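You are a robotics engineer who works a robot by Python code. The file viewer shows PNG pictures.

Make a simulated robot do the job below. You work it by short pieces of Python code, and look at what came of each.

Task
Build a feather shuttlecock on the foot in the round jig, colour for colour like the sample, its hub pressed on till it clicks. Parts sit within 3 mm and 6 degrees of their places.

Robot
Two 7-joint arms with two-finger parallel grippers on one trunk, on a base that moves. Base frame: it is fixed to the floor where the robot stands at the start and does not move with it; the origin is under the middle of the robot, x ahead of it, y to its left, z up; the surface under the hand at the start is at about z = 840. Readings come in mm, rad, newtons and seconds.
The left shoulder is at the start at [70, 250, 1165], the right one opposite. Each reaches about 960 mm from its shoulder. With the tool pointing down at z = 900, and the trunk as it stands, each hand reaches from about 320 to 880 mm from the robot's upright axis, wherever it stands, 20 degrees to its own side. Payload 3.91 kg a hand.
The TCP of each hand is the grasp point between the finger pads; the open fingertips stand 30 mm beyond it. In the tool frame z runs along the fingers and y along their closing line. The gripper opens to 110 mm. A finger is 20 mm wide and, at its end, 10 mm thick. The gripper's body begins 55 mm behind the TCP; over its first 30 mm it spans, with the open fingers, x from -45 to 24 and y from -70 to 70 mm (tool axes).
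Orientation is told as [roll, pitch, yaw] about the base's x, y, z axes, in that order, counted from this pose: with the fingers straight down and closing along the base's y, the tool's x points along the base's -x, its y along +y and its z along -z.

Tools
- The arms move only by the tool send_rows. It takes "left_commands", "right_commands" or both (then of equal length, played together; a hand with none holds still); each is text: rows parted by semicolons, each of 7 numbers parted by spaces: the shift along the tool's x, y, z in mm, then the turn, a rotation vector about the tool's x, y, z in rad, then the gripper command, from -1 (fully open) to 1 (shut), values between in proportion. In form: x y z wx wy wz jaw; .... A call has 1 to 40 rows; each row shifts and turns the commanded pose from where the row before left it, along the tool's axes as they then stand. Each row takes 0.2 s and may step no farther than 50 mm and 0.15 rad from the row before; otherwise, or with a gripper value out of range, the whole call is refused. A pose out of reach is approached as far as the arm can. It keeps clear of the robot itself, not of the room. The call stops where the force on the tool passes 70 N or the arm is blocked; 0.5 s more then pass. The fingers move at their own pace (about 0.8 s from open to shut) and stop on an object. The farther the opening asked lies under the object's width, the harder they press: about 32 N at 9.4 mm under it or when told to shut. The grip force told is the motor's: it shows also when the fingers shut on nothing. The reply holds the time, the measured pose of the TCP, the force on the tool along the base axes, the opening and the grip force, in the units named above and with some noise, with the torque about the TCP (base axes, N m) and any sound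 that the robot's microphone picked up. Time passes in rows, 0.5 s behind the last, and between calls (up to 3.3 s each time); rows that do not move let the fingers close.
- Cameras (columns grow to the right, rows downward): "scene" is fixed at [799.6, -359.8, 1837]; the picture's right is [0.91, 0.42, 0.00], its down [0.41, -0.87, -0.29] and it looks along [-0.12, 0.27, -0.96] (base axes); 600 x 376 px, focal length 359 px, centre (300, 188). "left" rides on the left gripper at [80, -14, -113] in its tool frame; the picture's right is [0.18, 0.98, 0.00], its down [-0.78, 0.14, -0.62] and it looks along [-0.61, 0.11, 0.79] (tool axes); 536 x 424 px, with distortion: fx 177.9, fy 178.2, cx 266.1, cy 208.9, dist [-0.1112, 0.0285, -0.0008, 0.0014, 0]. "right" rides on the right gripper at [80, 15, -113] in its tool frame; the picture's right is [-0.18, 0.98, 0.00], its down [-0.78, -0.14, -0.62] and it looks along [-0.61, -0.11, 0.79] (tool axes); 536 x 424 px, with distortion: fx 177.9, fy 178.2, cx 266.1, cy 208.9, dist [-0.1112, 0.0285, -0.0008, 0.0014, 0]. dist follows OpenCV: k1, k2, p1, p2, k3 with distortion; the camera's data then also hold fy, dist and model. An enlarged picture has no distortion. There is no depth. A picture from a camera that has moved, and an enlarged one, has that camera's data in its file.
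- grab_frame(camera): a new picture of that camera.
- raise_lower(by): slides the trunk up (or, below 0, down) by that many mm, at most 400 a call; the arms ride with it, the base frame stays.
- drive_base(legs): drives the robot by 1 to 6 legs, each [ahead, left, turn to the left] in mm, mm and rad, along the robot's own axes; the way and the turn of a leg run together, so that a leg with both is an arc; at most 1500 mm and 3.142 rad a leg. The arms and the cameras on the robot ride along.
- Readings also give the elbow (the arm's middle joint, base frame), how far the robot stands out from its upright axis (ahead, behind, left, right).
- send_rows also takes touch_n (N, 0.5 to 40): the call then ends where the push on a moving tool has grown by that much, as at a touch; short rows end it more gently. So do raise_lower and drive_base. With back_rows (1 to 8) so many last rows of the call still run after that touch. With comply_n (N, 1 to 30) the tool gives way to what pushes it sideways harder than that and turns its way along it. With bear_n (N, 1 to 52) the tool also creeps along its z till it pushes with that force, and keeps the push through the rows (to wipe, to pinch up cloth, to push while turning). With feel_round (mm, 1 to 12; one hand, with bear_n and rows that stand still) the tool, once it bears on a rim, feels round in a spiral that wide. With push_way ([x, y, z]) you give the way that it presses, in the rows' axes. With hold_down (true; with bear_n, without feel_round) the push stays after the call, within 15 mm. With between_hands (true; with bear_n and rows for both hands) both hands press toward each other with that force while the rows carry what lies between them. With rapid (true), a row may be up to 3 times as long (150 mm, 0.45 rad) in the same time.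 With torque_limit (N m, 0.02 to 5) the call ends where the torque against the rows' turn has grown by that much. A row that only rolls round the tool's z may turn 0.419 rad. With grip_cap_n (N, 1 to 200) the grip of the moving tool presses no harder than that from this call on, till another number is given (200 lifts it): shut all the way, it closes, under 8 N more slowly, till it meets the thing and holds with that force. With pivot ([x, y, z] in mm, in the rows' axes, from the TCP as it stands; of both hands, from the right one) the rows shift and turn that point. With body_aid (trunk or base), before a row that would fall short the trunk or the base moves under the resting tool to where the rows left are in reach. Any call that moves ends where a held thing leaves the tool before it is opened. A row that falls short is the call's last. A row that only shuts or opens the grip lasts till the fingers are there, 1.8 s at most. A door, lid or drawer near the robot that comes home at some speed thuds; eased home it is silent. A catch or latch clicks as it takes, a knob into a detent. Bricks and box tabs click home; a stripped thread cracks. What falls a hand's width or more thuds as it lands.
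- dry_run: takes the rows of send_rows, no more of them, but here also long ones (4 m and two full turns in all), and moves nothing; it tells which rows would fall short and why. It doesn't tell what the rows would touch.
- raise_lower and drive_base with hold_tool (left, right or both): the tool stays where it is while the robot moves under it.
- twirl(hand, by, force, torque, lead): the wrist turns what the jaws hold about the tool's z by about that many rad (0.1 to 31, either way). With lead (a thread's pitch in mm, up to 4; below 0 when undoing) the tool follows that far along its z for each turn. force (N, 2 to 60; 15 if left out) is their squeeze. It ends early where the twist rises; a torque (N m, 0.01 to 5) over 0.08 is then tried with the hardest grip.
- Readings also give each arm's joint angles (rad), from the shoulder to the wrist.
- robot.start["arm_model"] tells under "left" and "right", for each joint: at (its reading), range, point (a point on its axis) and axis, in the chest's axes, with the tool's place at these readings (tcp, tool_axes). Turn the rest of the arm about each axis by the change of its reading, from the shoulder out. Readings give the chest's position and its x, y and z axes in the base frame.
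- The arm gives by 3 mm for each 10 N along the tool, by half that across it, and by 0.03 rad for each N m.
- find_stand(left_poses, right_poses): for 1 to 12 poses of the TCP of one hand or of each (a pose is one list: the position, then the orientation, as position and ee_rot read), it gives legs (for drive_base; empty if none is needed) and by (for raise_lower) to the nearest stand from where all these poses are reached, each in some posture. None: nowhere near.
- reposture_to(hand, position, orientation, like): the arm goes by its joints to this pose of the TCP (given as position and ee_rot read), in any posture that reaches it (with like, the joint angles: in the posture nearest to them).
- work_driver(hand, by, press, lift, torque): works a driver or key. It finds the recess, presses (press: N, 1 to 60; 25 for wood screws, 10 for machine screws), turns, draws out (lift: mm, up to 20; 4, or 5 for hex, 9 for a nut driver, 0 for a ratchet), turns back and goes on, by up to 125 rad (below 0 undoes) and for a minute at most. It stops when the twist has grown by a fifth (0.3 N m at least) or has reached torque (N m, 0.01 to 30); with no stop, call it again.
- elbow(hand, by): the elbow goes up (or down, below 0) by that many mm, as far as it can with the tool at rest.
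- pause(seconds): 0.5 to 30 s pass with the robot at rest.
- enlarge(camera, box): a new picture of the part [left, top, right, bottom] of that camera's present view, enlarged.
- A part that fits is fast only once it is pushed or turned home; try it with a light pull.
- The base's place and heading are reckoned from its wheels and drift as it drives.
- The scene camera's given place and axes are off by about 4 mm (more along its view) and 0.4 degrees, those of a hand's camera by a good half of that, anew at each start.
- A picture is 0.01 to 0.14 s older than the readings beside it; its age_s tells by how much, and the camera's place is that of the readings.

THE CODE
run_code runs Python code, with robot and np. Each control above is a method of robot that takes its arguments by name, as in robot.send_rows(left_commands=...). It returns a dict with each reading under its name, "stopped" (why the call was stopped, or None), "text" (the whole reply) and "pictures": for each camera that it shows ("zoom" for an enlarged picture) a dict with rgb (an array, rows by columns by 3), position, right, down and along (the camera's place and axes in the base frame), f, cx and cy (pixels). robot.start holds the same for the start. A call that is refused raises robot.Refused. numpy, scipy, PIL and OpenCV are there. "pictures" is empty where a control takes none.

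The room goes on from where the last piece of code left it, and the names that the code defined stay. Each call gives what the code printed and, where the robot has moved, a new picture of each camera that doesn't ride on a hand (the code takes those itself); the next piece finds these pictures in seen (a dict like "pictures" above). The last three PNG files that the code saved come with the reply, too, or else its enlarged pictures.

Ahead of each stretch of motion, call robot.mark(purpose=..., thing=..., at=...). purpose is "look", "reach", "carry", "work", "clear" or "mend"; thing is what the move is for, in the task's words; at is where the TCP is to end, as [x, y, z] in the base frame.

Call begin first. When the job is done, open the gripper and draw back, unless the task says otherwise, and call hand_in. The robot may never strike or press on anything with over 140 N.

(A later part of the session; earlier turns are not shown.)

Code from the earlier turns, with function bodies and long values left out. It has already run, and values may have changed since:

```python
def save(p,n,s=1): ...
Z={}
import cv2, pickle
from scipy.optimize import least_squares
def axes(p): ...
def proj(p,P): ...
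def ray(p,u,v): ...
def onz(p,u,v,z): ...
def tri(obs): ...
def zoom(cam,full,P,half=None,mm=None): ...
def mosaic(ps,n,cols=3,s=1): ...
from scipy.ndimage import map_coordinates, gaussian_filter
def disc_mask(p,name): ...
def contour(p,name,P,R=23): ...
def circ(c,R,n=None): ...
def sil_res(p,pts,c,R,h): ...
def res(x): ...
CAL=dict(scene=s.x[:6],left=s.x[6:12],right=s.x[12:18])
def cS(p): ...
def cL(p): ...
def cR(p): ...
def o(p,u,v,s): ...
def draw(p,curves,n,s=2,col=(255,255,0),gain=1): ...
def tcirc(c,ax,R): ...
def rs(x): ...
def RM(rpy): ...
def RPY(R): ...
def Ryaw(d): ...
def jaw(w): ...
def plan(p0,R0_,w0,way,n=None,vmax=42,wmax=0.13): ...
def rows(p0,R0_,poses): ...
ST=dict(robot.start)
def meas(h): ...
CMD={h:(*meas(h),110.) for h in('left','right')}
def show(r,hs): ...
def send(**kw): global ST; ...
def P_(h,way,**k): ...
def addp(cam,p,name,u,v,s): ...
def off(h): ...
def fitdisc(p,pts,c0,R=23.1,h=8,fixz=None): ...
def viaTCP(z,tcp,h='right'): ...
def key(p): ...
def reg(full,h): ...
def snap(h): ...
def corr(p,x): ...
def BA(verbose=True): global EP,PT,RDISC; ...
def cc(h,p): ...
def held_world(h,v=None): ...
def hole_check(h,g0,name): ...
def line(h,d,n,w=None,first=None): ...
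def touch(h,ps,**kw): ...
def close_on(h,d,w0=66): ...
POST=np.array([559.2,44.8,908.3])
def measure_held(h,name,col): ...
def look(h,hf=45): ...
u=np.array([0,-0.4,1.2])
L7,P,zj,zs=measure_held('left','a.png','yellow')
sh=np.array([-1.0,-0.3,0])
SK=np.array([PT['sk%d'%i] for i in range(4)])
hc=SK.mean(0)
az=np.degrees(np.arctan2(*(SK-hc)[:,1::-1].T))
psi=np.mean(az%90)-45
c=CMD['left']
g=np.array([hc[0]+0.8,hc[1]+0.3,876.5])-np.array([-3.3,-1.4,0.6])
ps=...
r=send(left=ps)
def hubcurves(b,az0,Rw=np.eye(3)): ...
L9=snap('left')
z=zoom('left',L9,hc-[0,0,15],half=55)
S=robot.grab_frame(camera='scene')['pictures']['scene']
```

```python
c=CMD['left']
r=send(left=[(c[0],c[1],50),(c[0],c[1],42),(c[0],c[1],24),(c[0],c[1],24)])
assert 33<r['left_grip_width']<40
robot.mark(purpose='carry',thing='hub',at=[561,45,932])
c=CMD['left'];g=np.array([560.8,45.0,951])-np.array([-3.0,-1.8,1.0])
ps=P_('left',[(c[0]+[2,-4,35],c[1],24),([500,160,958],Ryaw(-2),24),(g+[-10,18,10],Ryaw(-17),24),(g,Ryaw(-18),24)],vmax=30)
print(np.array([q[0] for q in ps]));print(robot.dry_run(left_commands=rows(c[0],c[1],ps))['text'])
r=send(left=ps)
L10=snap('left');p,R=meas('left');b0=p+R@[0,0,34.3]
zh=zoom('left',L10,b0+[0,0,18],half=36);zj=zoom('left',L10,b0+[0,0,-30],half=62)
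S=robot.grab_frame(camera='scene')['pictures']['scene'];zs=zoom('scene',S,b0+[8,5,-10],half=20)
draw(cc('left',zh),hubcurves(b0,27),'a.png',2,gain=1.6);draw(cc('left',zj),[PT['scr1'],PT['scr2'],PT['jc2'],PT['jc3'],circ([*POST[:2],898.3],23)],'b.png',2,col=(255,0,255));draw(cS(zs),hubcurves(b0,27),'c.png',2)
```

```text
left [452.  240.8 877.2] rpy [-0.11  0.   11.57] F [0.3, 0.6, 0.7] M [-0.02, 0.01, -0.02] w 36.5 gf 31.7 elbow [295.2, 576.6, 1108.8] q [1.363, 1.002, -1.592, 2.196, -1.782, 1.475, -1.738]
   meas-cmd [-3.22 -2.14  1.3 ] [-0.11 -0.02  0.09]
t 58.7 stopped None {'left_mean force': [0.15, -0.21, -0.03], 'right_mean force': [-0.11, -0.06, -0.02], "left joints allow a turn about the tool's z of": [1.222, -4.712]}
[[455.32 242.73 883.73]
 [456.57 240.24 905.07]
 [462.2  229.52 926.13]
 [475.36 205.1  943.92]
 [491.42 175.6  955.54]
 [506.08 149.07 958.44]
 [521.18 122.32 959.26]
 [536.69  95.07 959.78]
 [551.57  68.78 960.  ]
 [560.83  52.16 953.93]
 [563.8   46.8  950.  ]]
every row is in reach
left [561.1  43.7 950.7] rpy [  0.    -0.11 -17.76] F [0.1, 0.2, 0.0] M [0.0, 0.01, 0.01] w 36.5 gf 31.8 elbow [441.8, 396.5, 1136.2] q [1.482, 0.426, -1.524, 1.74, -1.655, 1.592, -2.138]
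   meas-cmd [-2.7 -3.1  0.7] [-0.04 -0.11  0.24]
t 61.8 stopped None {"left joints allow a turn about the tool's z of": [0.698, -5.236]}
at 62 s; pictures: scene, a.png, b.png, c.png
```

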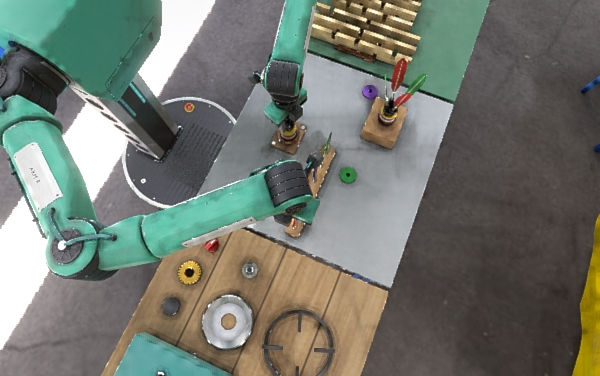

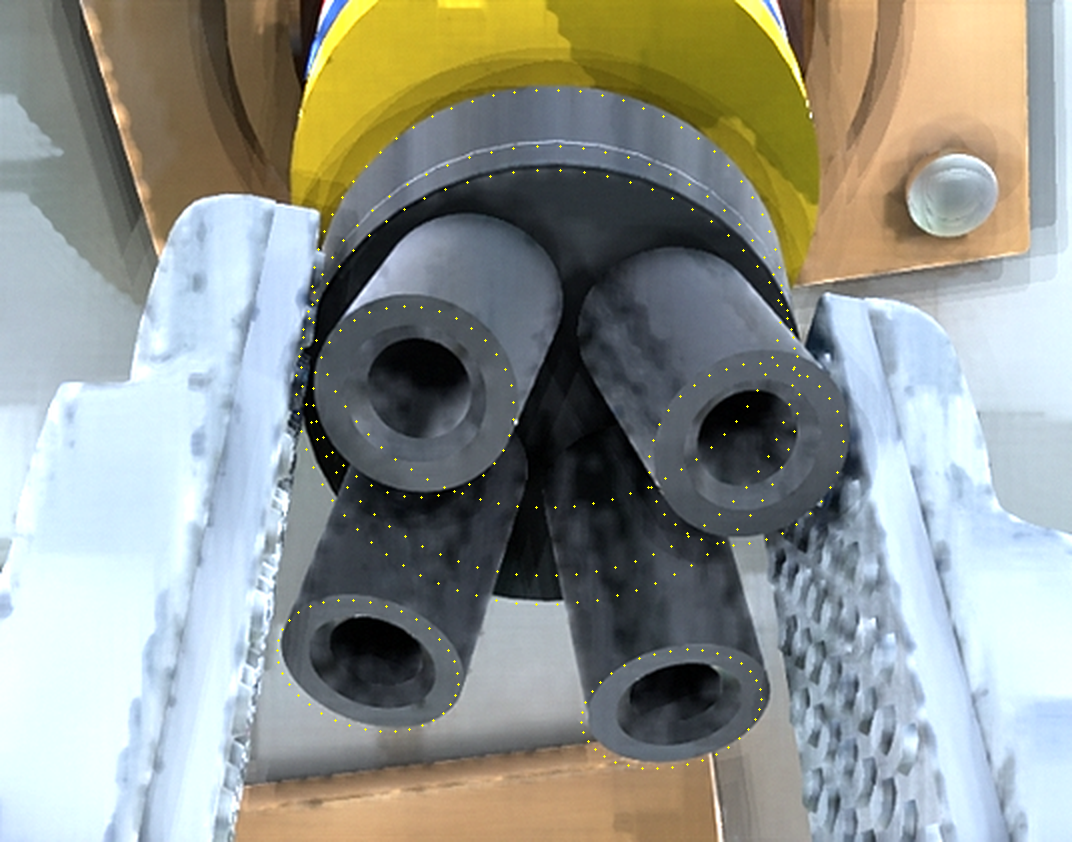

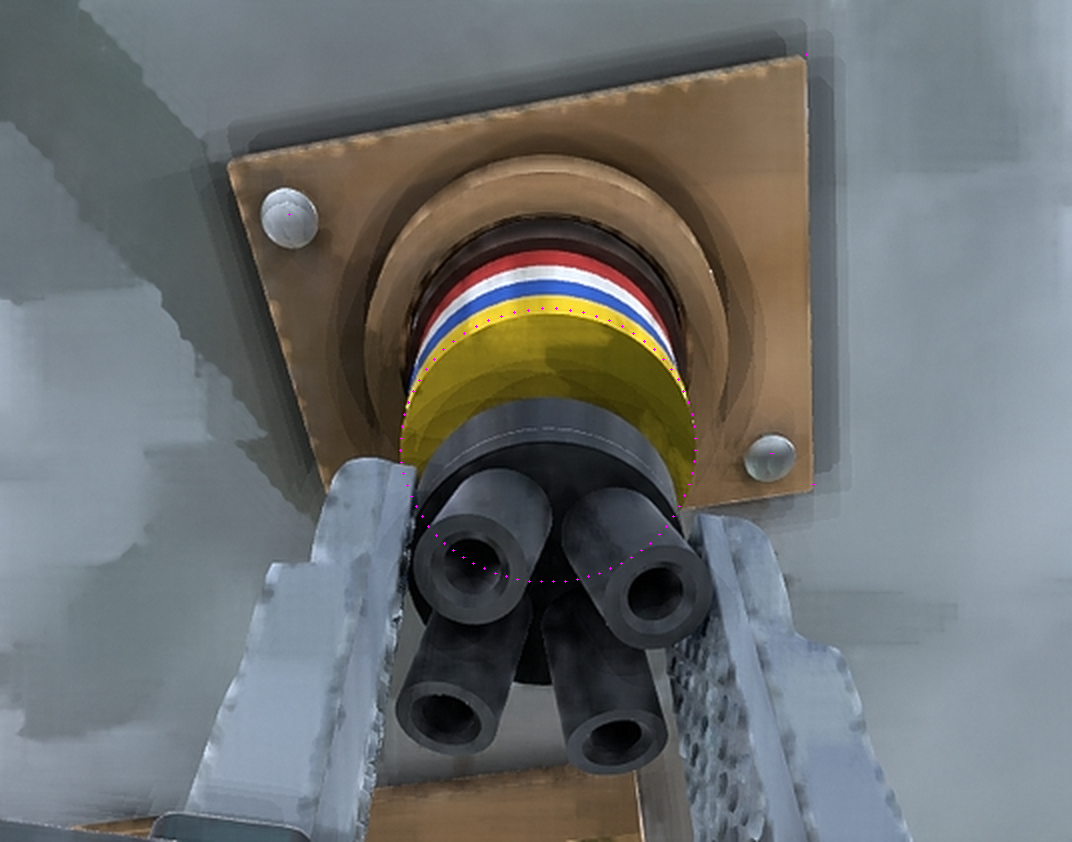

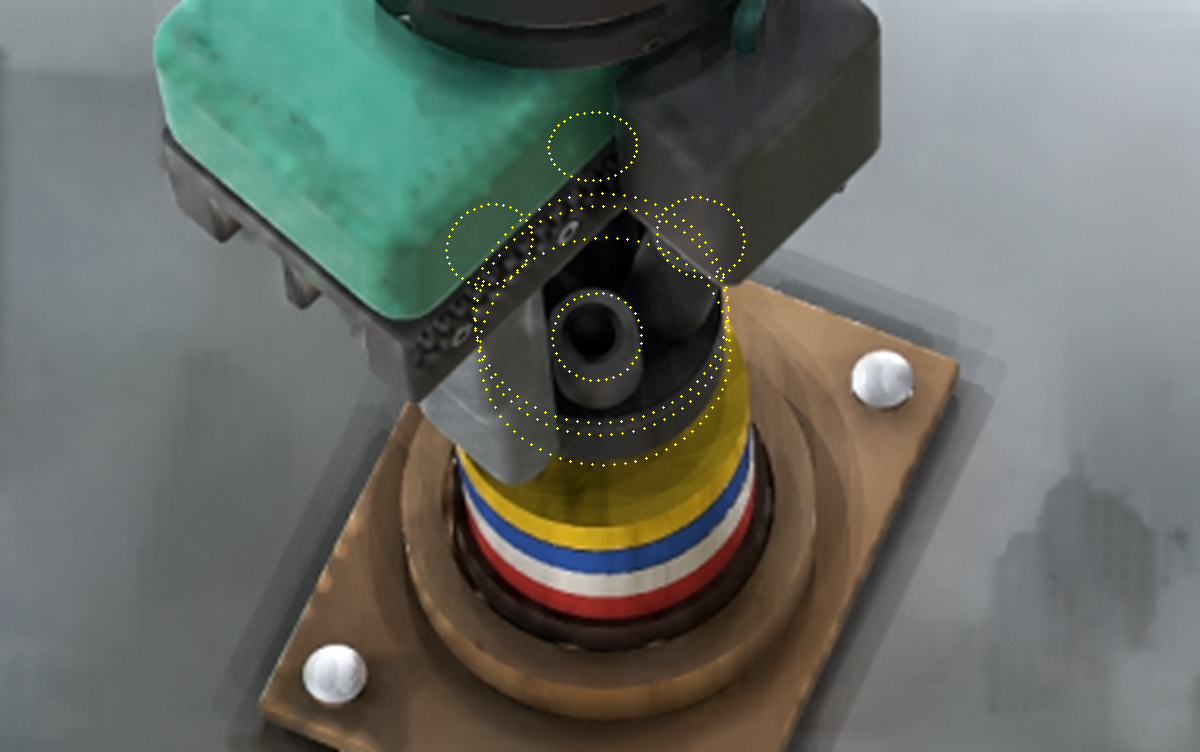

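```python
for n,uv in(('scr1',(289,218)),('scr2',(770,457)),('jc2',(804,56)),('jc3',(812,491)),('jc1',(228,162))): addp('left',zj,n,*uv,2)
BA(False);print(CAL, EP[key(zj)])
C_=cc('left',zh);B_=cS(zs)
pin=onz(*o(cS(Z['stack']),630,320,2),908.4);print('pin',pin)
cy=contour(Z['stack'],'yellow',[*POST[:2],898]);print('yellow',fitdisc(cS(Z['stack']),cy,[*POST[:2],898],R=23.05,fixz=898.4))
def hubsk(b,az0,Rw=np.eye(3)):
    return np.array([b+Rw@(15.5*np.array([np.cos(np.radians(az0+90*k)),np.sin(np.radians(az0+90*k)),0])+[0,0,35]) for k in range(4)])
uvh=(np.array([(679,704),(750,442),(415,393),(371,660)])+.5)/2-.5
edge=(np.array([(560,86),(450,113),(680,125),(380,175)])+.5)/2-.5
def rs(x):
    sk=hubsk(x[:3],x[3]);return np.concatenate([(proj(C_,sk)-uvh).ravel(),2*(proj(B_,sk[3])[0]-((np.array([593,332])+.5)/2-.5)),sil_res(C_,edge[:1],x[:3],19,0)])
s=least_squares(rs,[*b0,27]);print(s.x,s.fun,R.T@(s.x[:3]-p))
HB=s.x.copy()
draw(C_,hubcurves(HB[:3],HB[3]),'a.png',2,gain=1.6);draw(B_,hubcurves(HB[:3],HB[3]),'b.png',2,gain=1.5)
print('shift',pin-HB[:3])
```

```text
{'scene': array([-2.17,  0.23, -2.85, -0.  , -0.01,  0.  ]), 'left': array([-1.48,  0.25, -0.43,  0.  ,  0.  , -0.  ]), 'right': array([-1.11,  1.54,  2.53, -0.  ,  0.  , -0.  ])} [ 0.08 -0.16  0.    0.    0.   -0.  ]
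pin [559.1  44.8 908.4]
yellow (array([558.4 ,  44.94, 898.4 ]), np.float64(0.5197926759578975))
[560.06  44.14 916.23  27.52] [-0.94 -0.86  0.1   1.61 -0.1   0.75  0.23  0.2   0.93 -0.27 -2.63] [ 1.19  0.1  34.47]
shift [-0.96  0.66 -7.83]
at 62 s; pictures: a.png, b.png
```

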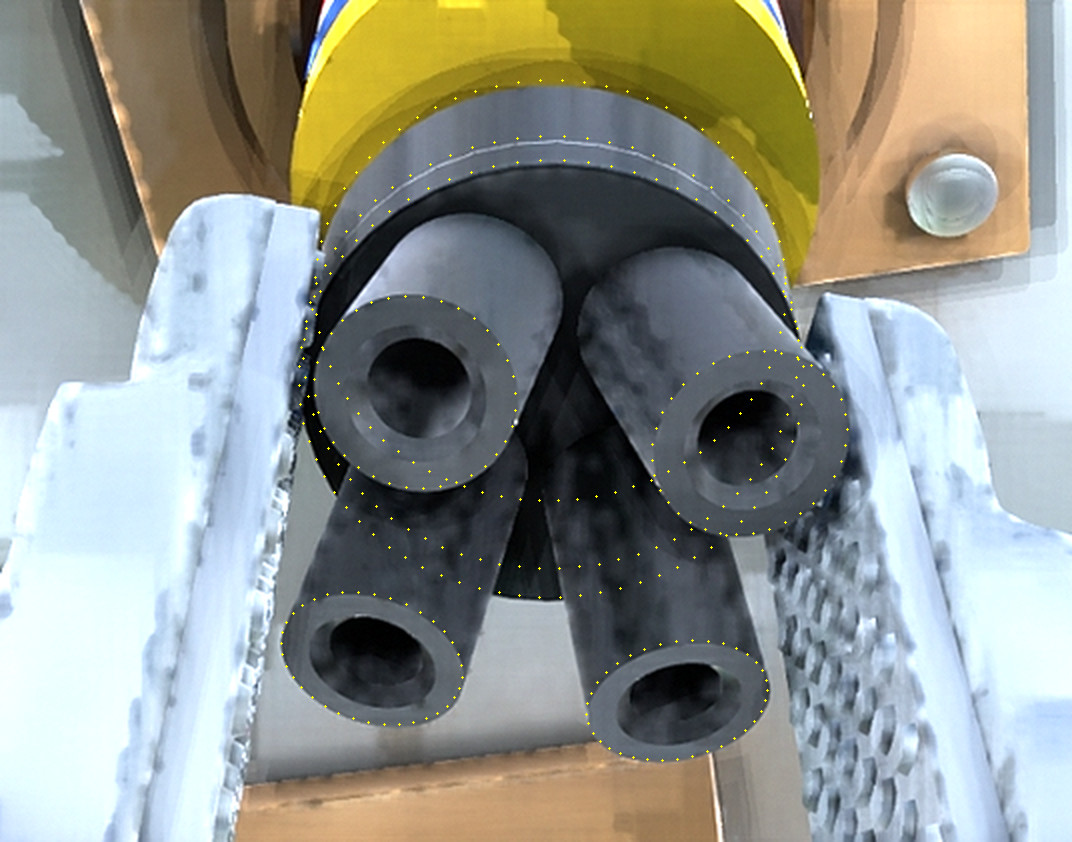

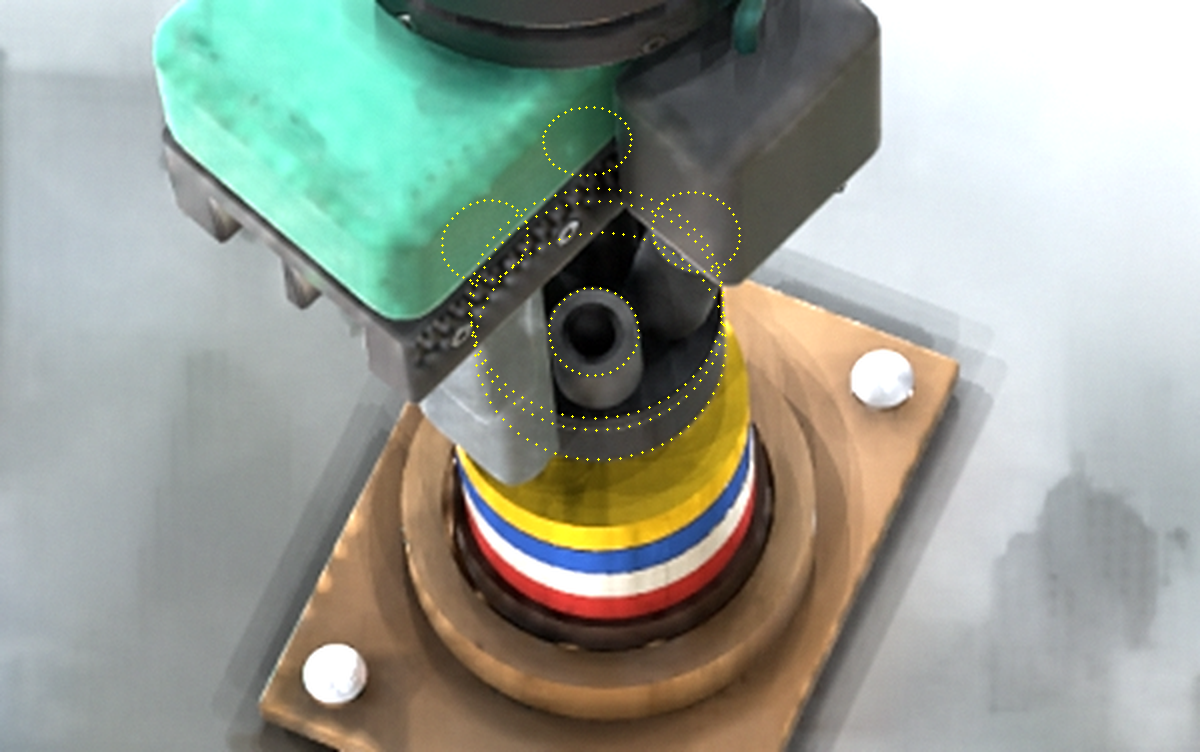

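```python
c=CMD['left'];sh=np.array([-0.7,0.2,0])
r=touch('left',line('left',[0,0,-21],7,first=sh),touch_n=8)
print({k:v for k,v in r.items() if 'sound' in k or 'heard' in k})
L11,zh,zs=look('left',50)
```

```text
left [559.9  45.  934.8] rpy [ -0.11  -0.23 -17.99] F [0.5, -0.1, 6.7] M [-0.04, -0.02, 0.01] w 36.5 gf 31.8 elbow [439.7, 397.0, 1128.7] q [1.459, 0.429, -1.539, 1.74, -1.679, 1.569, -2.145]
   meas-cmd [-3.2 -2.   5.8] [-0.18 -0.18  0.01]
t 63.5 stopped None {"left joints allow a turn about the tool's z of": [0.698, -5.236], 'heard': 'snap'}
{'heard': 'snap'}
at 63 s; pictures: scene, a.png, b.png
```

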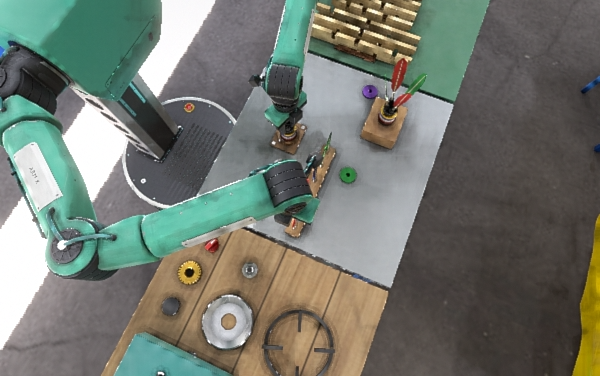

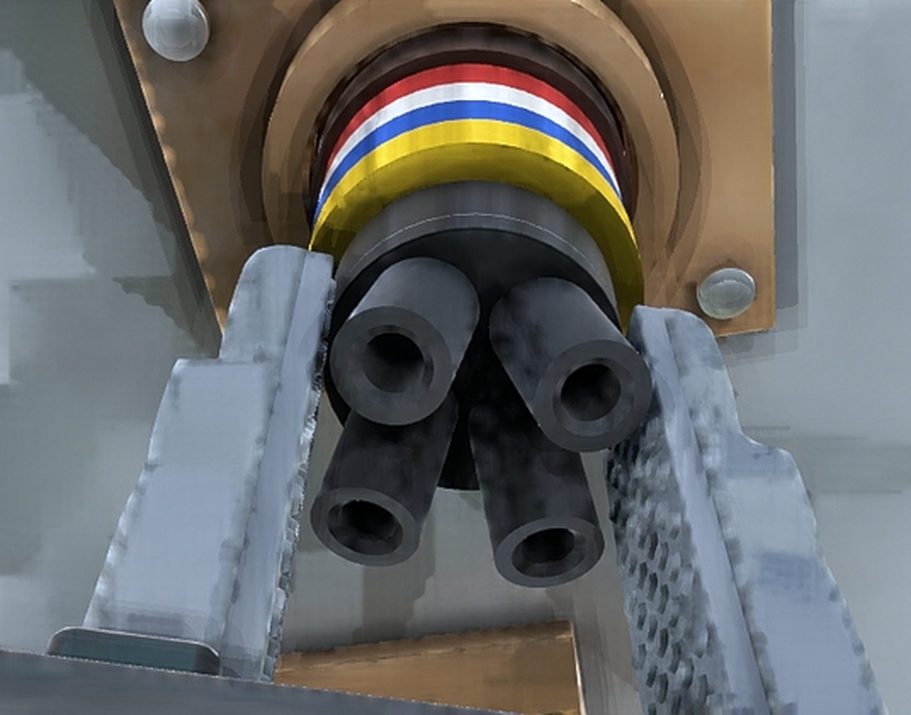

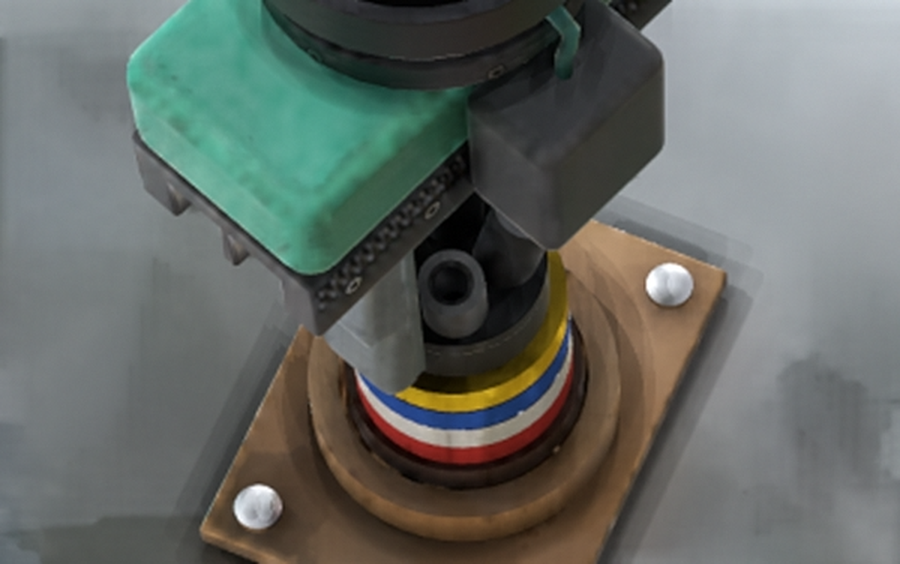

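```python
print(r['text'])
p,R=meas('left');b1=p+R@[1.19,0.1,34.47];print(b1)
zh2=zoom('left',L11,b1+[-12,4,0],half=26)
S=robot.grab_frame(camera='scene')['pictures']['scene'];zs2=zoom('scene',S,b1+[8,5,-5],half=14)
draw(cc('left',zh2),[circ(b1,19),circ([558.6,44.9,898.4],23)],'a.png',2,gain=1.3,col=(255,0,255));draw(cS(zs2),[circ(b1,19),circ([558.6,44.9,898.4],23)],'b.png',2,gain=1.3,col=(255,0,255))
```

```text
clock: 63.5
left_position: [559.9, 45.0, 934.8]
left_ee_rot: [-0.002, -0.004, -0.314]
left_wrist_force: [0.5, -0.1, 6.7]
left_moment: [-0.04, -0.02, 0.01]
left_grip_width: 36.5
left_grip_force: 31.8
left_joint angles: [1.459, 0.429, -1.539, 1.74, -1.679, 1.569, -2.145]
left_elbow: [439.7, 397.0, 1128.7]
right_position: [696.0, -205.2, 1056.8]
right_ee_rot: [-0.002, 0.001, -1.538]
right_wrist_force: [-0.6, -0.1, -0.5]
right_moment: [-0.02, 0.01, -0.01]
right_grip_width: 30.9
right_grip_force: 0.0
right_joint angles: [1.676, 0.571, -1.529, 1.344, -1.506, 1.686, -0.826]
right_elbow: [415.0, -449.7, 1206.4]
left joints allow a turn about the tool's z of: [0.698, -5.236]
trunk travel left (down, up): [-600.0, 340.0]
robot x, y, heading: [4.1, -1.3, -0.002]
stands out: [753.0, 290.0, 462.0, 525.0]
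chest position: [5.1, -0.4, 1168.6]
chest axes: [[1.0, -0.0001, -0.0041], [0.0001, 1.0, 0.0006], [0.0041, -0.0006, 1.0]]
heard: snap
[558.91  45.35 900.33]
at 63 s; pictures: a.png, b.png
```

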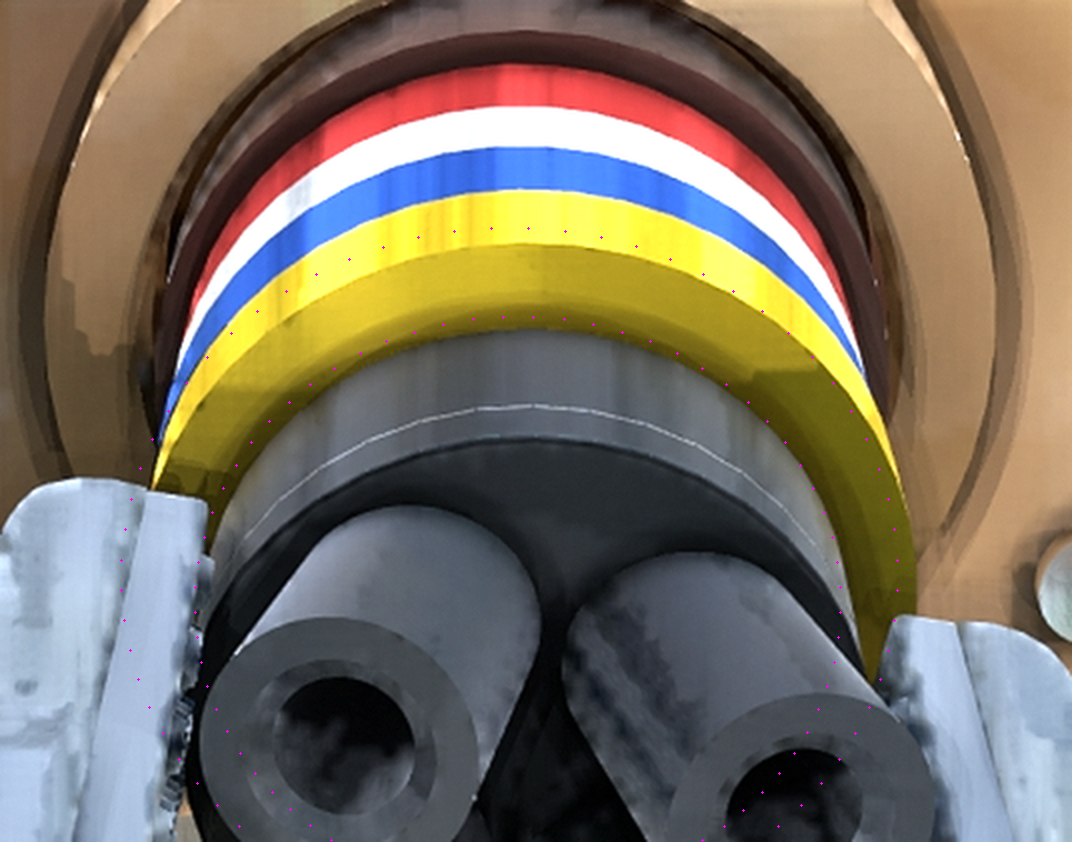

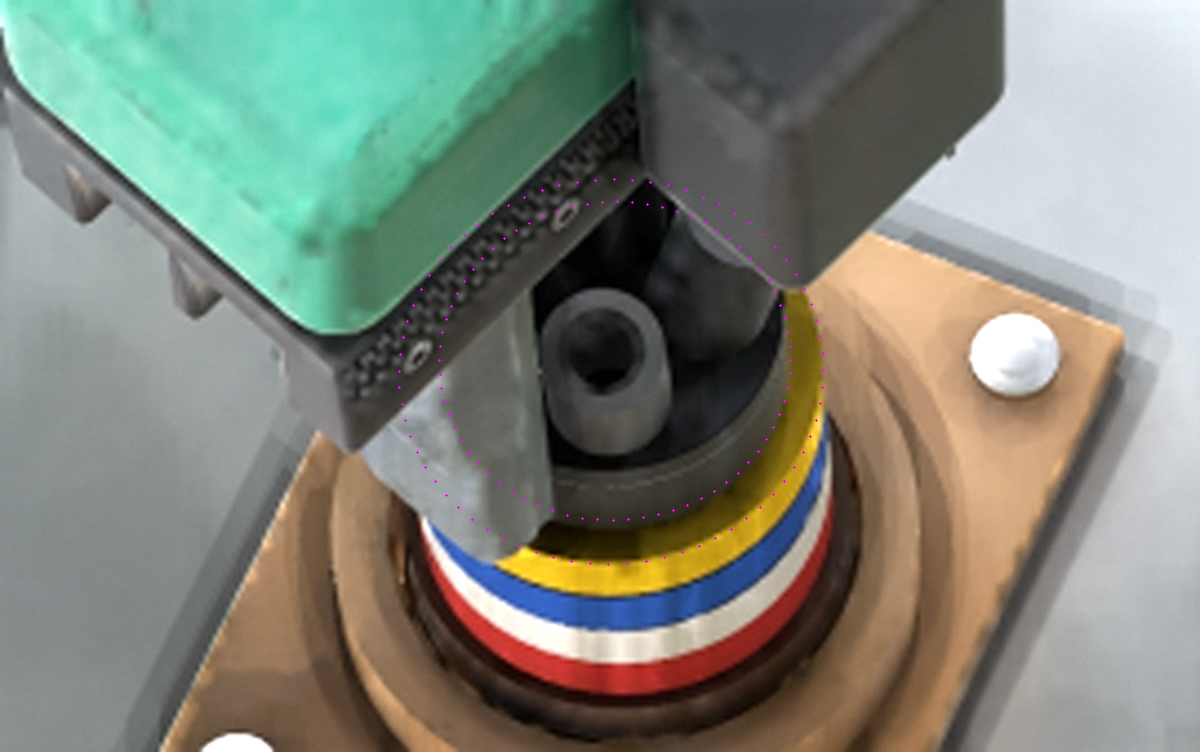

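```python
robot.mark(purpose='work',thing='hub',at=[560,45,932])
c=CMD['left'];r=send(left=[c]*6,bear_n=30)
print(r['text'])
L12=snap('left');zh3=zoom('left',L12,b1+[-12,4,0],half=26);save(zh3,'a.png',2)
S=robot.grab_frame(camera='scene')['pictures']['scene'];zs3=zoom('scene',S,b1+[8,5,-5],half=14);draw(cS(zs3),[circ(b1,19),circ([558.6,44.9,898.4],23)],'b.png',2,gain=1.3,col=(255,0,255))
```

```text
left [560.2  43.8 926.6] rpy [  0.06  -0.46 -17.99] F [0.0, 0.9, 25.9] M [0.05, 0.07, -0.02] w 36.5 gf 31.9 elbow [437.0, 399.5, 1121.5] q [1.447, 0.428, -1.546, 1.735, -1.695, 1.557, -2.15]
   meas-cmd [-2.9 -3.2 -2.4] [-0.09 -0.45  0.01]
t 64.8 stopped None {'left_mean force': [0.25, -0.04, 19.05], 'right_mean force': [-0.06, -0.02, -0.12], "left joints allow a turn about the tool's z of": [0.698, -5.236]}
clock: 64.8
left_position: [560.2, 43.8, 926.6]
left_ee_rot: [0.001, -0.008, -0.314]
left_wrist_force: [0.0, 0.9, 25.9]
left_mean force: [0.25, -0.04, 19.05]
left_moment: [0.05, 0.07, -0.02]
left_grip_width: 36.5
left_grip_force: 31.9
left_joint angles: [1.447, 0.428, -1.546, 1.735, -1.695, 1.557, -2.15]
left_elbow: [437.0, 399.5, 1121.5]
right_position: [694.6, -206.9, 1057.0]
right_ee_rot: [-0.002, 0.001, -1.538]
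right_wrist_force: [-0.1, 0.3, -0.7]
right_mean force: [-0.06, -0.02, -0.12]
right_moment: [0.01, 0.0, 0.03]
right_grip_width: 30.9
right_grip_force: 0.0
right_joint angles: [1.674, 0.569, -1.529, 1.339, -1.506, 1.686, -0.827]
right_elbow: [415.7, -450.6, 1205.3]
left joints allow a turn about the tool's z of: [0.698, -5.236]
trunk travel left (down, up): [-600.0, 340.0]
robot x, y, heading: [4.1, -1.3, -0.002]
stands out: [752.0, 290.0, 462.0, 524.0]
chest position: [4.0, -1.5, 1168.8]
chest axes: [[1.0, 0.0, -0.0027], [0.0, 1.0, 0.0005], [0.0027, -0.0005, 1.0]]
at 65 s; pictures: scene, a.png, b.png
```

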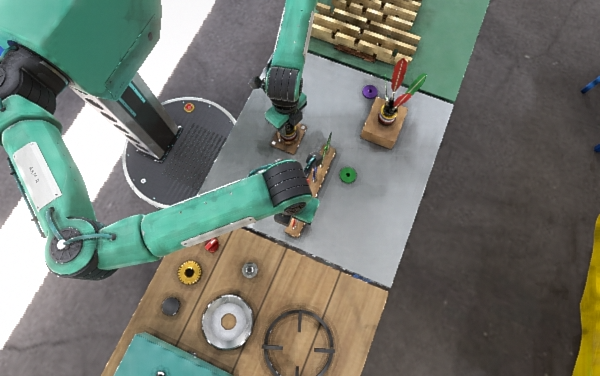

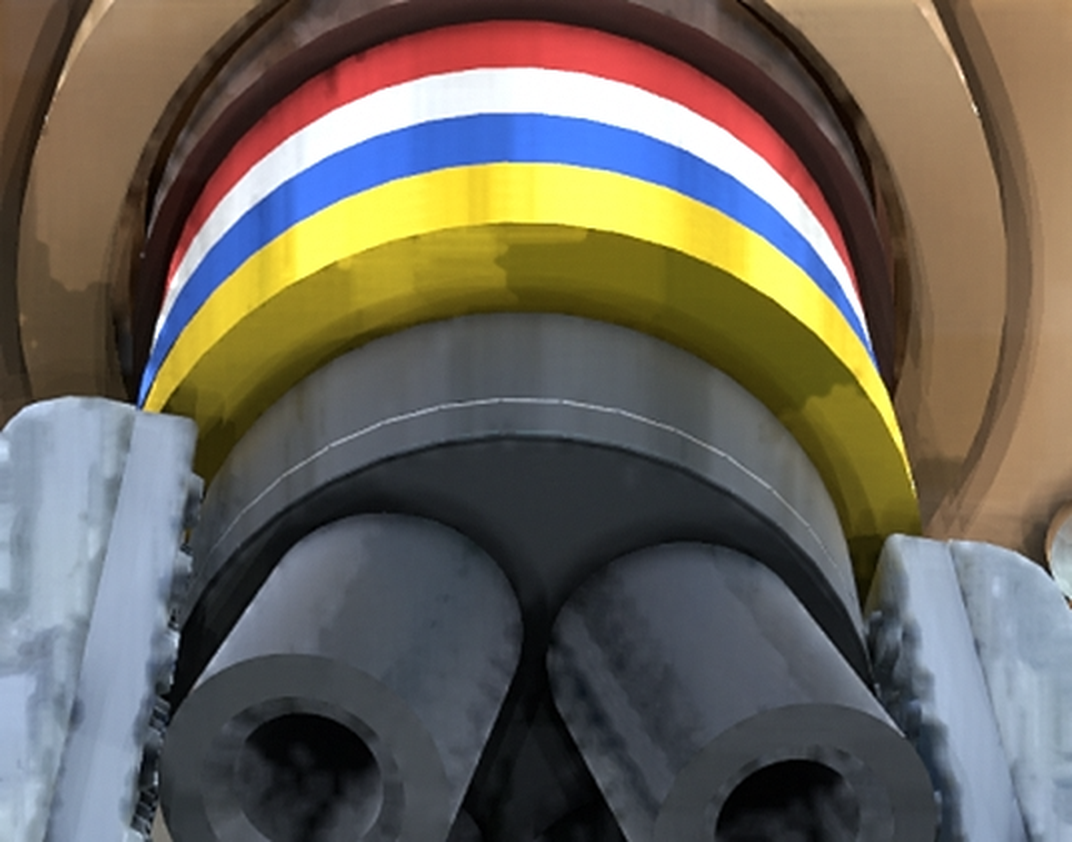

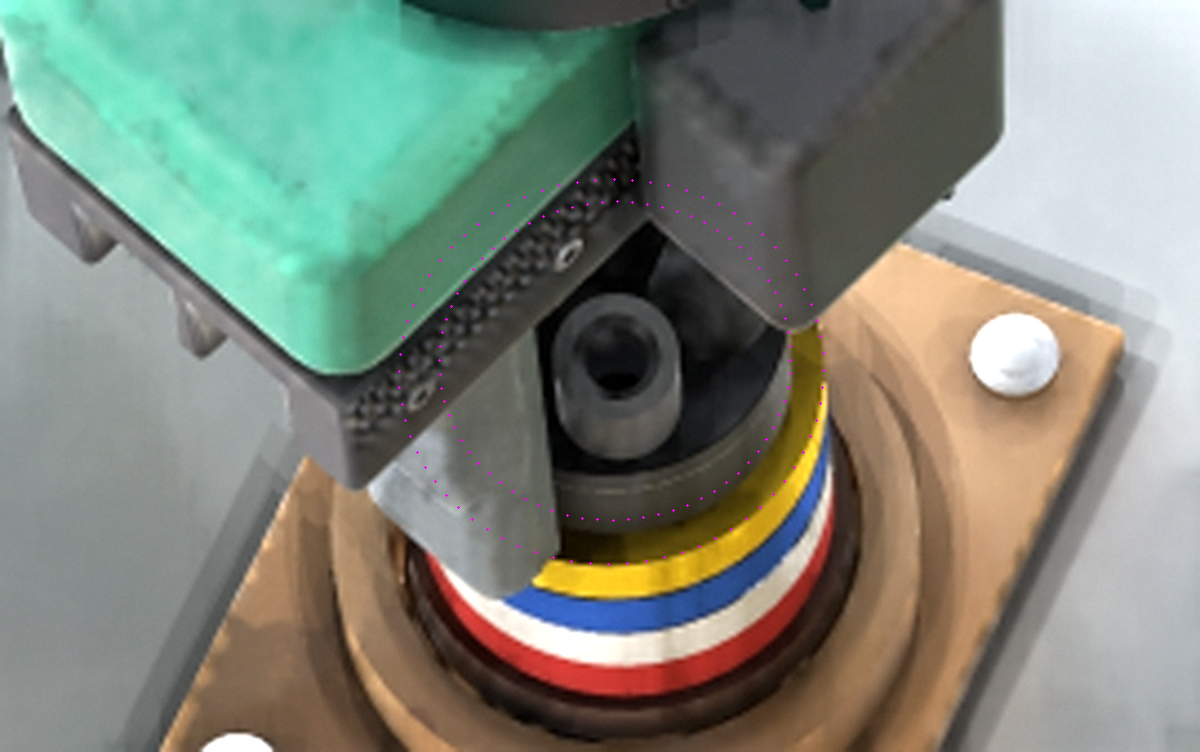

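```python
def bounds(p):
    im=np.asarray(p['rgb']).astype(float);hsv=cv2.cvtColor(im.astype(np.uint8),cv2.COLOR_RGB2HSV).astype(int)
    ye=(im[...,0]+im[...,1])/2-im[...,2];ye=gaussian_filter(ye,0.8)
    return ye
def edgefit(p,c,R,angs,sign,f,span=7):
    """points where f steps along the outward normal of circle"""
    out=[]
    for a in angs:
        e=np.array([np.cos(a),np.sin(a),0]);t=np.array([-e[1],e[0],0])
        u=proj(p,[c+R*e,c+R*e+0.1*t,c+(R+0.1)*e]);tt=u[1]-u[0];n=np.array([-tt[1],tt[0]]);n/=np.linalg.norm(n)
        if n@(u[2]-u[0])<0:n=-n
        s=np.arange(-span,span+.01,.25);q=u[0]+s[:,None]*n
        v=map_coordinates(f,[q[:,1],q[:,0]],order=1);g=np.gradient(v)*sign
        k=np.argmax(g);w=np.clip(g-0.5*g[k],0,None)*(abs(s-s[k])<3);out.append(u[0]+n*(w@s)/max(w.sum(),1e-9))
    return np.array(out)
def gap(views,c0,zy,span):
    E=[]
    for p,(a0,a1),sp in zip(*zip(*views),span):
        an=np.radians(np.linspace(a0,a1,25));f=bounds(p)
        E.append((p,edgefit(p,np.array([*c0,zy+0.7]),19,an,1,f,sp),edgefit(p,np.array([*c0,zy-8]),23,an,-1,f,sp)))
    ry=least_squares(lambda x:np.concatenate([sil_res(p,y,x,23,0) for p,h,y in E]),[*c0,zy-8],loss='soft_l1')
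    rh=least_squares(lambda x:np.concatenate([sil_res(p,h,x,19,0) for p,h,y in E]),[*c0,zy],loss='soft_l1')
    print('yellow bottom',ry.x,np.std(ry.fun),'hub bottom',rh.x,np.std(rh.fun),'gap',rh.x[2]-ry.x[2]-8)
    return E,ry.x,rh.x
E,y_,h_=gap([(cc('left',zh3),(115,205)),(cS(zs3),(-75,15))],[559.3,45],898.4,(14,7))
a=draw(E[0][0],[circ(y_,23),circ(h_,19)],None,1.5,col=(255,0,255));b=draw(E[1][0],[circ(y_,23),circ(h_,19)],None,1.5,col=(255,0,255));mosaic([a,b],'a.png',2)
E2,y2,h2=gap([(cc('left',Z['Ls']),(130,240)),(cS(Z['samp']),(-150,-30))],[804.8,195.3],942,(7,7))
a=draw(E2[0][0],[circ(y2,23),circ(h2,19)],None,1.5,col=(255,0,255));b=draw(E2[1][0],[circ(y2,23),circ(h2,19)],None,1.5,col=(255,0,255));mosaic([a,b],'b.png',2)
```

```text
yellow bottom [559.01  44.41 891.31] 0.3013802763139303 hub bottom [559.62  44.25 899.97] 0.5477570931903598 gap 0.6643985551265814
yellow bottom [804.08 192.78 935.7 ] 0.21809478978929372 hub bottom [804.14 193.07 943.55] 2.8341533992771364 gap -0.15383518956434727
at 65 s; pictures: a.png, b.png
```

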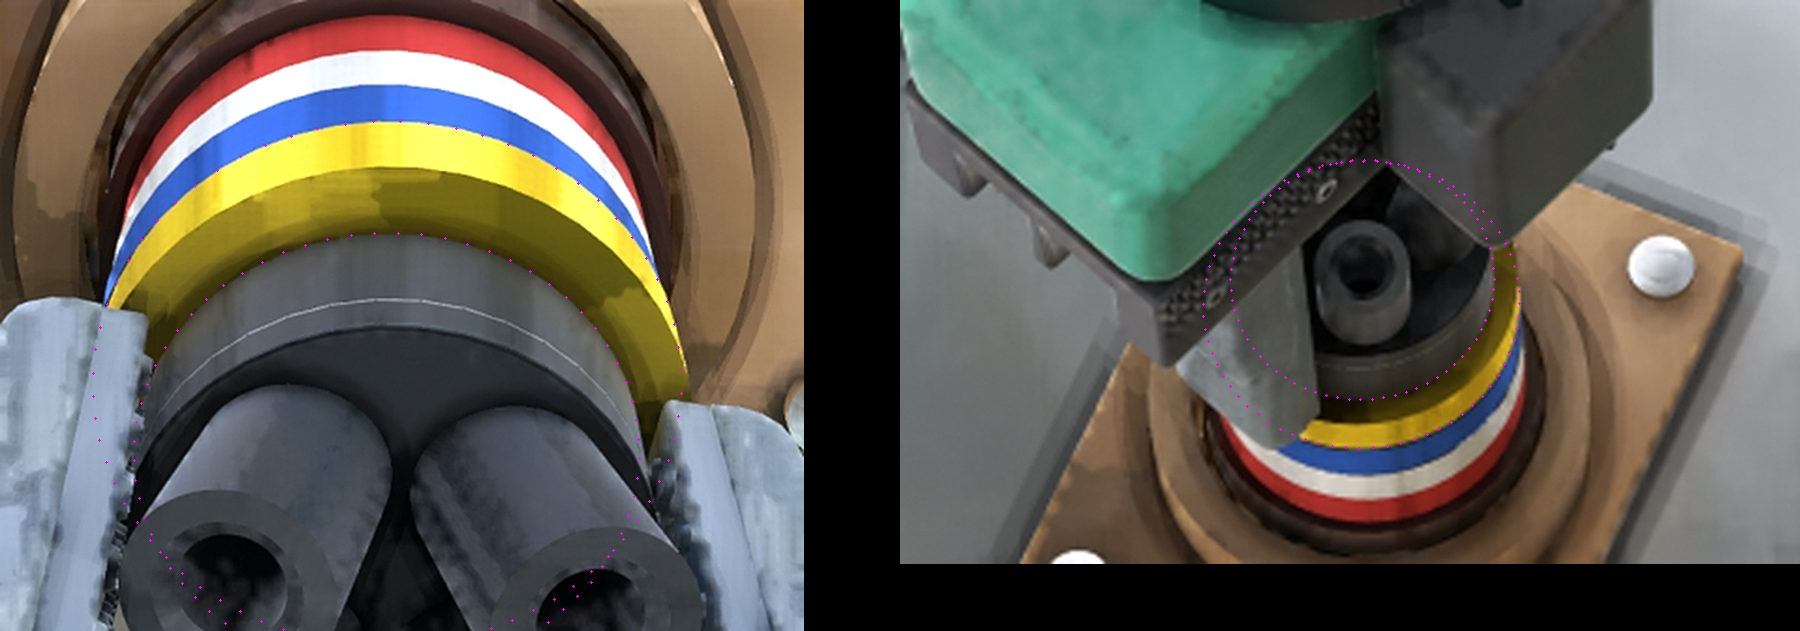

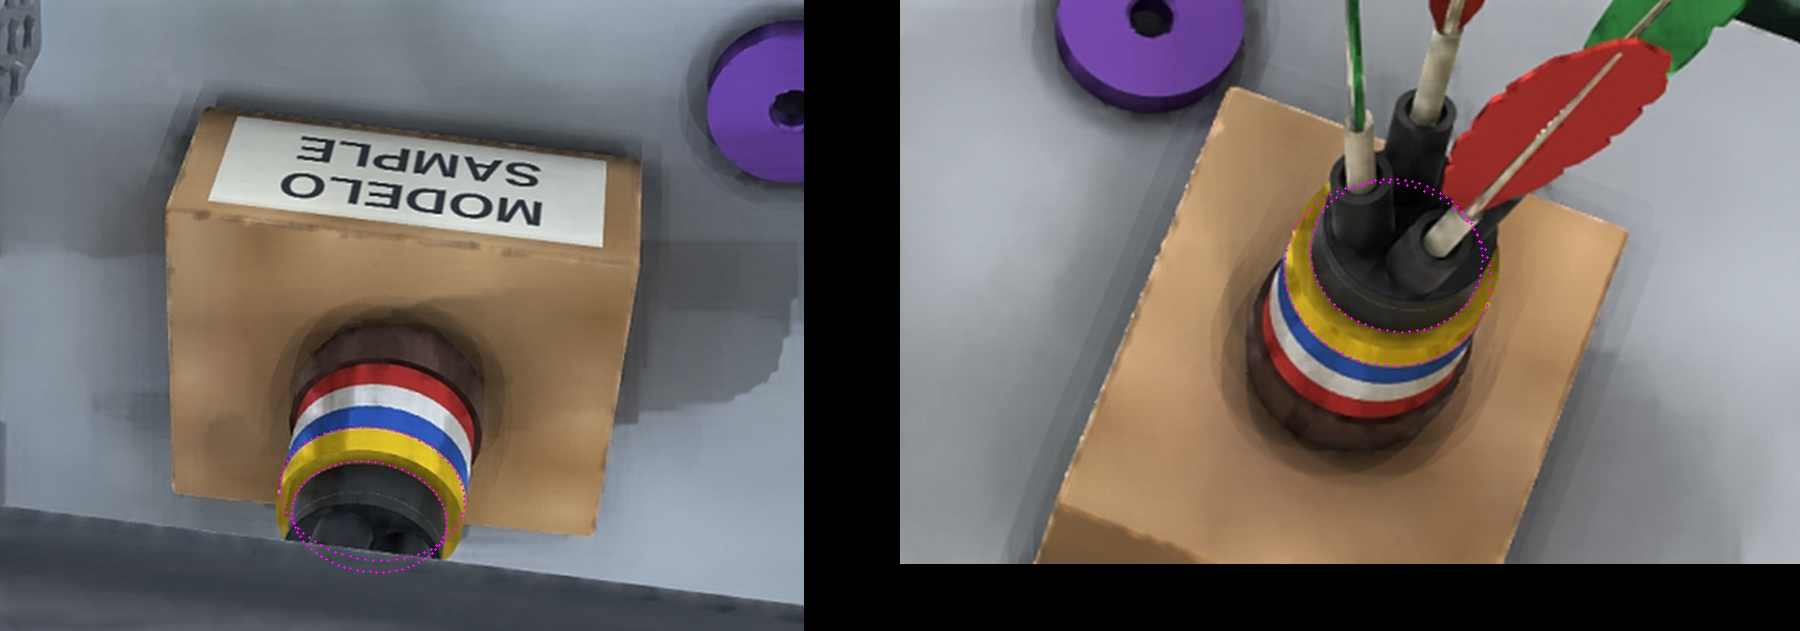

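```python
r=robot.pause(seconds=0.5);ST.update(r);show(r,['left'])
```

```text
left [560.2  43.7 926.5] rpy [ -0.06  -0.46 -17.93] F [-1.1, 1.0, 24.9] M [0.02, -0.01, -0.01] w 36.7 gf 31.7 elbow [441.0, 399.1, 1122.8] q [1.447, 0.428, -1.546, 1.733, -1.695, 1.557, -2.15]
   meas-cmd [-2.9 -3.3 -2.5] [-0.2  -0.42  0.07]
t 65.3 stopped None {'left_mean force': [-0.26, 0.69, 25.07], 'right_mean force': [0.13, 0.21, 0.33]}
at 65 s; pictures: scene
```

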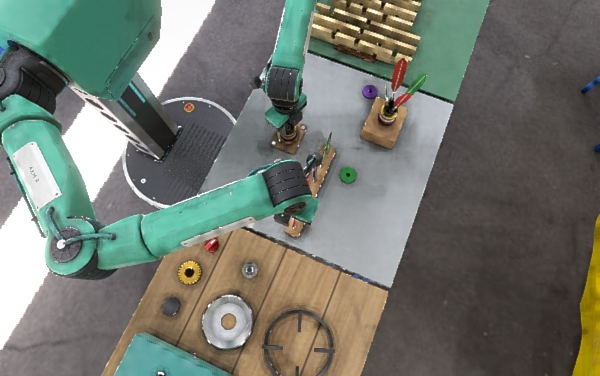

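```python
robot.mark(purpose='work',thing='hub (light pull)',at=[560,44,931])
CMD['left']=(meas('left')[0]-np.array([-3.0,-2.3,7.5+0.7]),CMD['left'][1],24)
c=CMD['left'];ps=line('left',[0,0,11.5],4);ps+=[ps[-1]]*2
r=send(left=ps)
L13=snap('left');zh4=zoom('left',L13,b1+[-12,4,0],half=36);save(zh4,'a.png',2)
S=robot.grab_frame(camera='scene')['pictures']['scene'];zs4=zoom('scene',S,b1+[8,5,-5],half=14);draw(cS(zs4),[circ(y_,23),circ(h_,19)],'b.png',2,gain=1.3,col=(255,0,255))
```

```text
left [559.3  45.3 926.8] rpy [ -0.17  -0.17 -17.99] F [-0.6, -1.2, -0.4] M [-0.1, -0.03, 0.01] w 36.7 gf 32.4 elbow [439.2, 398.0, 1125.1] q [1.449, 0.431, -1.545, 1.744, -1.691, 1.56, -2.143]
   meas-cmd [-3.9 -0.7 -3. ] [-0.22 -0.11  0.01]
t 66.7 stopped None {'left_mean force': [1.14, -0.84, 1.36], 'right_mean force': [-0.5, 0.0, 0.12], "left joints allow a turn about the tool's z of": [0.698, -5.236]}
at 67 s; pictures: scene, a.png, b.png
```

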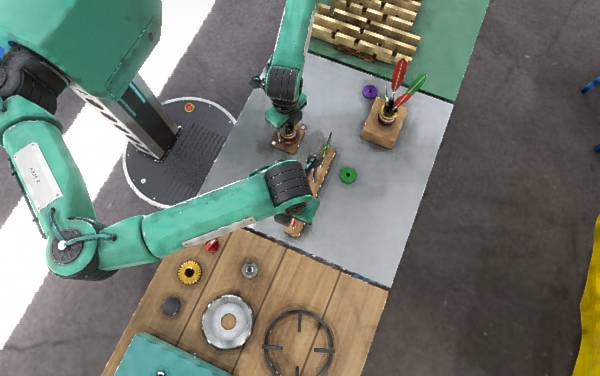

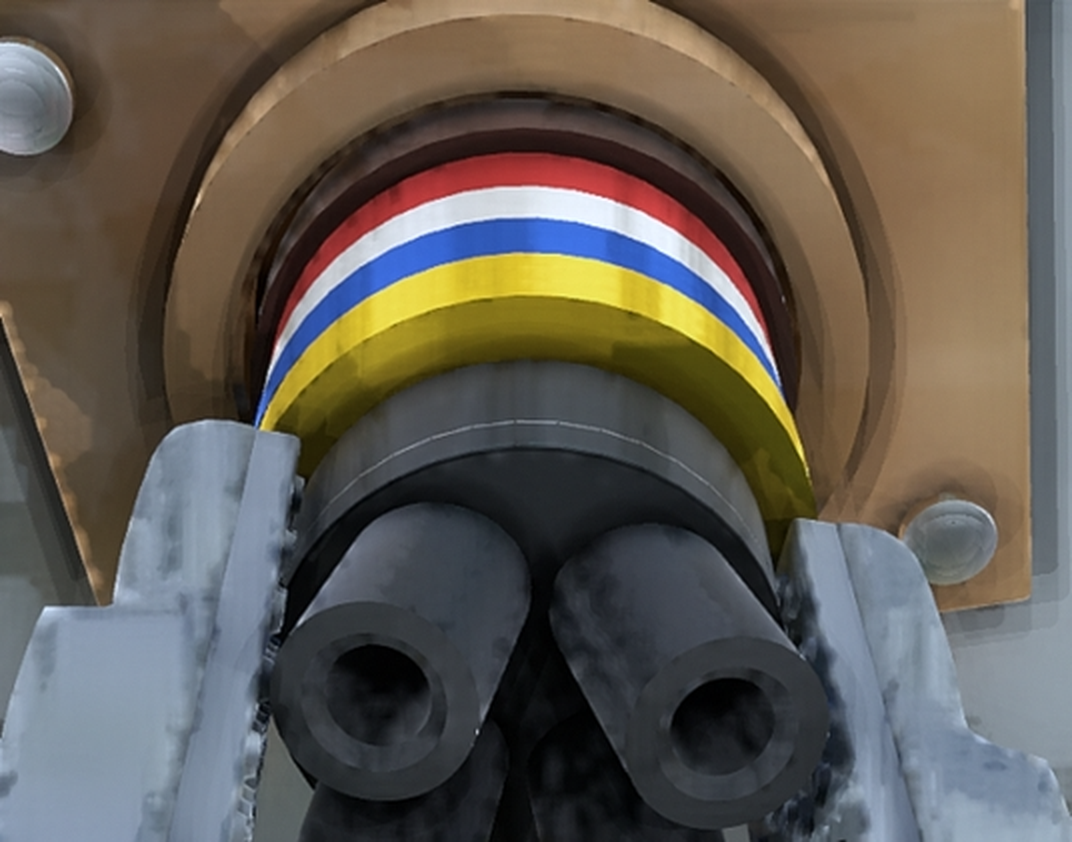

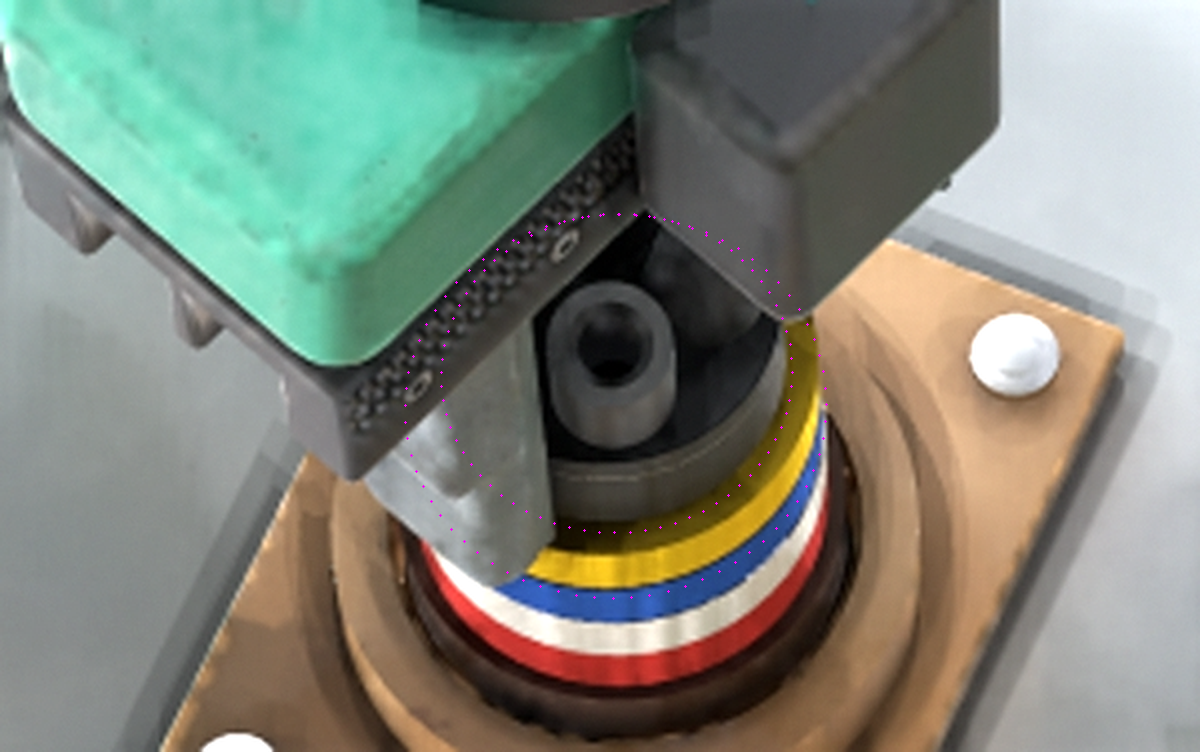

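```python
ps=line('left',[0,-0.4,5],3);ps+=[ps[-1]]*2
r=send(left=ps)
L13=snap('left');zh4=zoom('left',L13,b1+[-12,4,0],half=36);save(zh4,'a.png',2)
S=robot.grab_frame(camera='scene')['pictures']['scene'];zs4=zoom('scene',S,b1+[8,5,-5],half=14);draw(cS(zs4),[circ(y_,23),circ(h_,19)],'b.png',2,gain=1.3,col=(255,0,255))
```

```text
left [558.3  46.  930.5] rpy [ -0.06  -0.06 -17.99] F [-0.2, 0.1, -1.1] M [0.02, -0.01, -0.01] w 36.4 gf 31.5 elbow [440.2, 397.0, 1123.4] q [1.454, 0.429, -1.541, 1.744, -1.682, 1.569, -2.143]
   meas-cmd [-4.9  0.4 -4.3] [-0.07 -0.04  0.01]
t 67.7 stopped None {'left_mean force': [0.35, -0.14, -0.71], 'right_mean force': [-0.31, -0.01, 0.21], "left joints allow a turn about the tool's z of": [0.698, -5.236]}
at 68 s; pictures: scene, a.png, b.png
```

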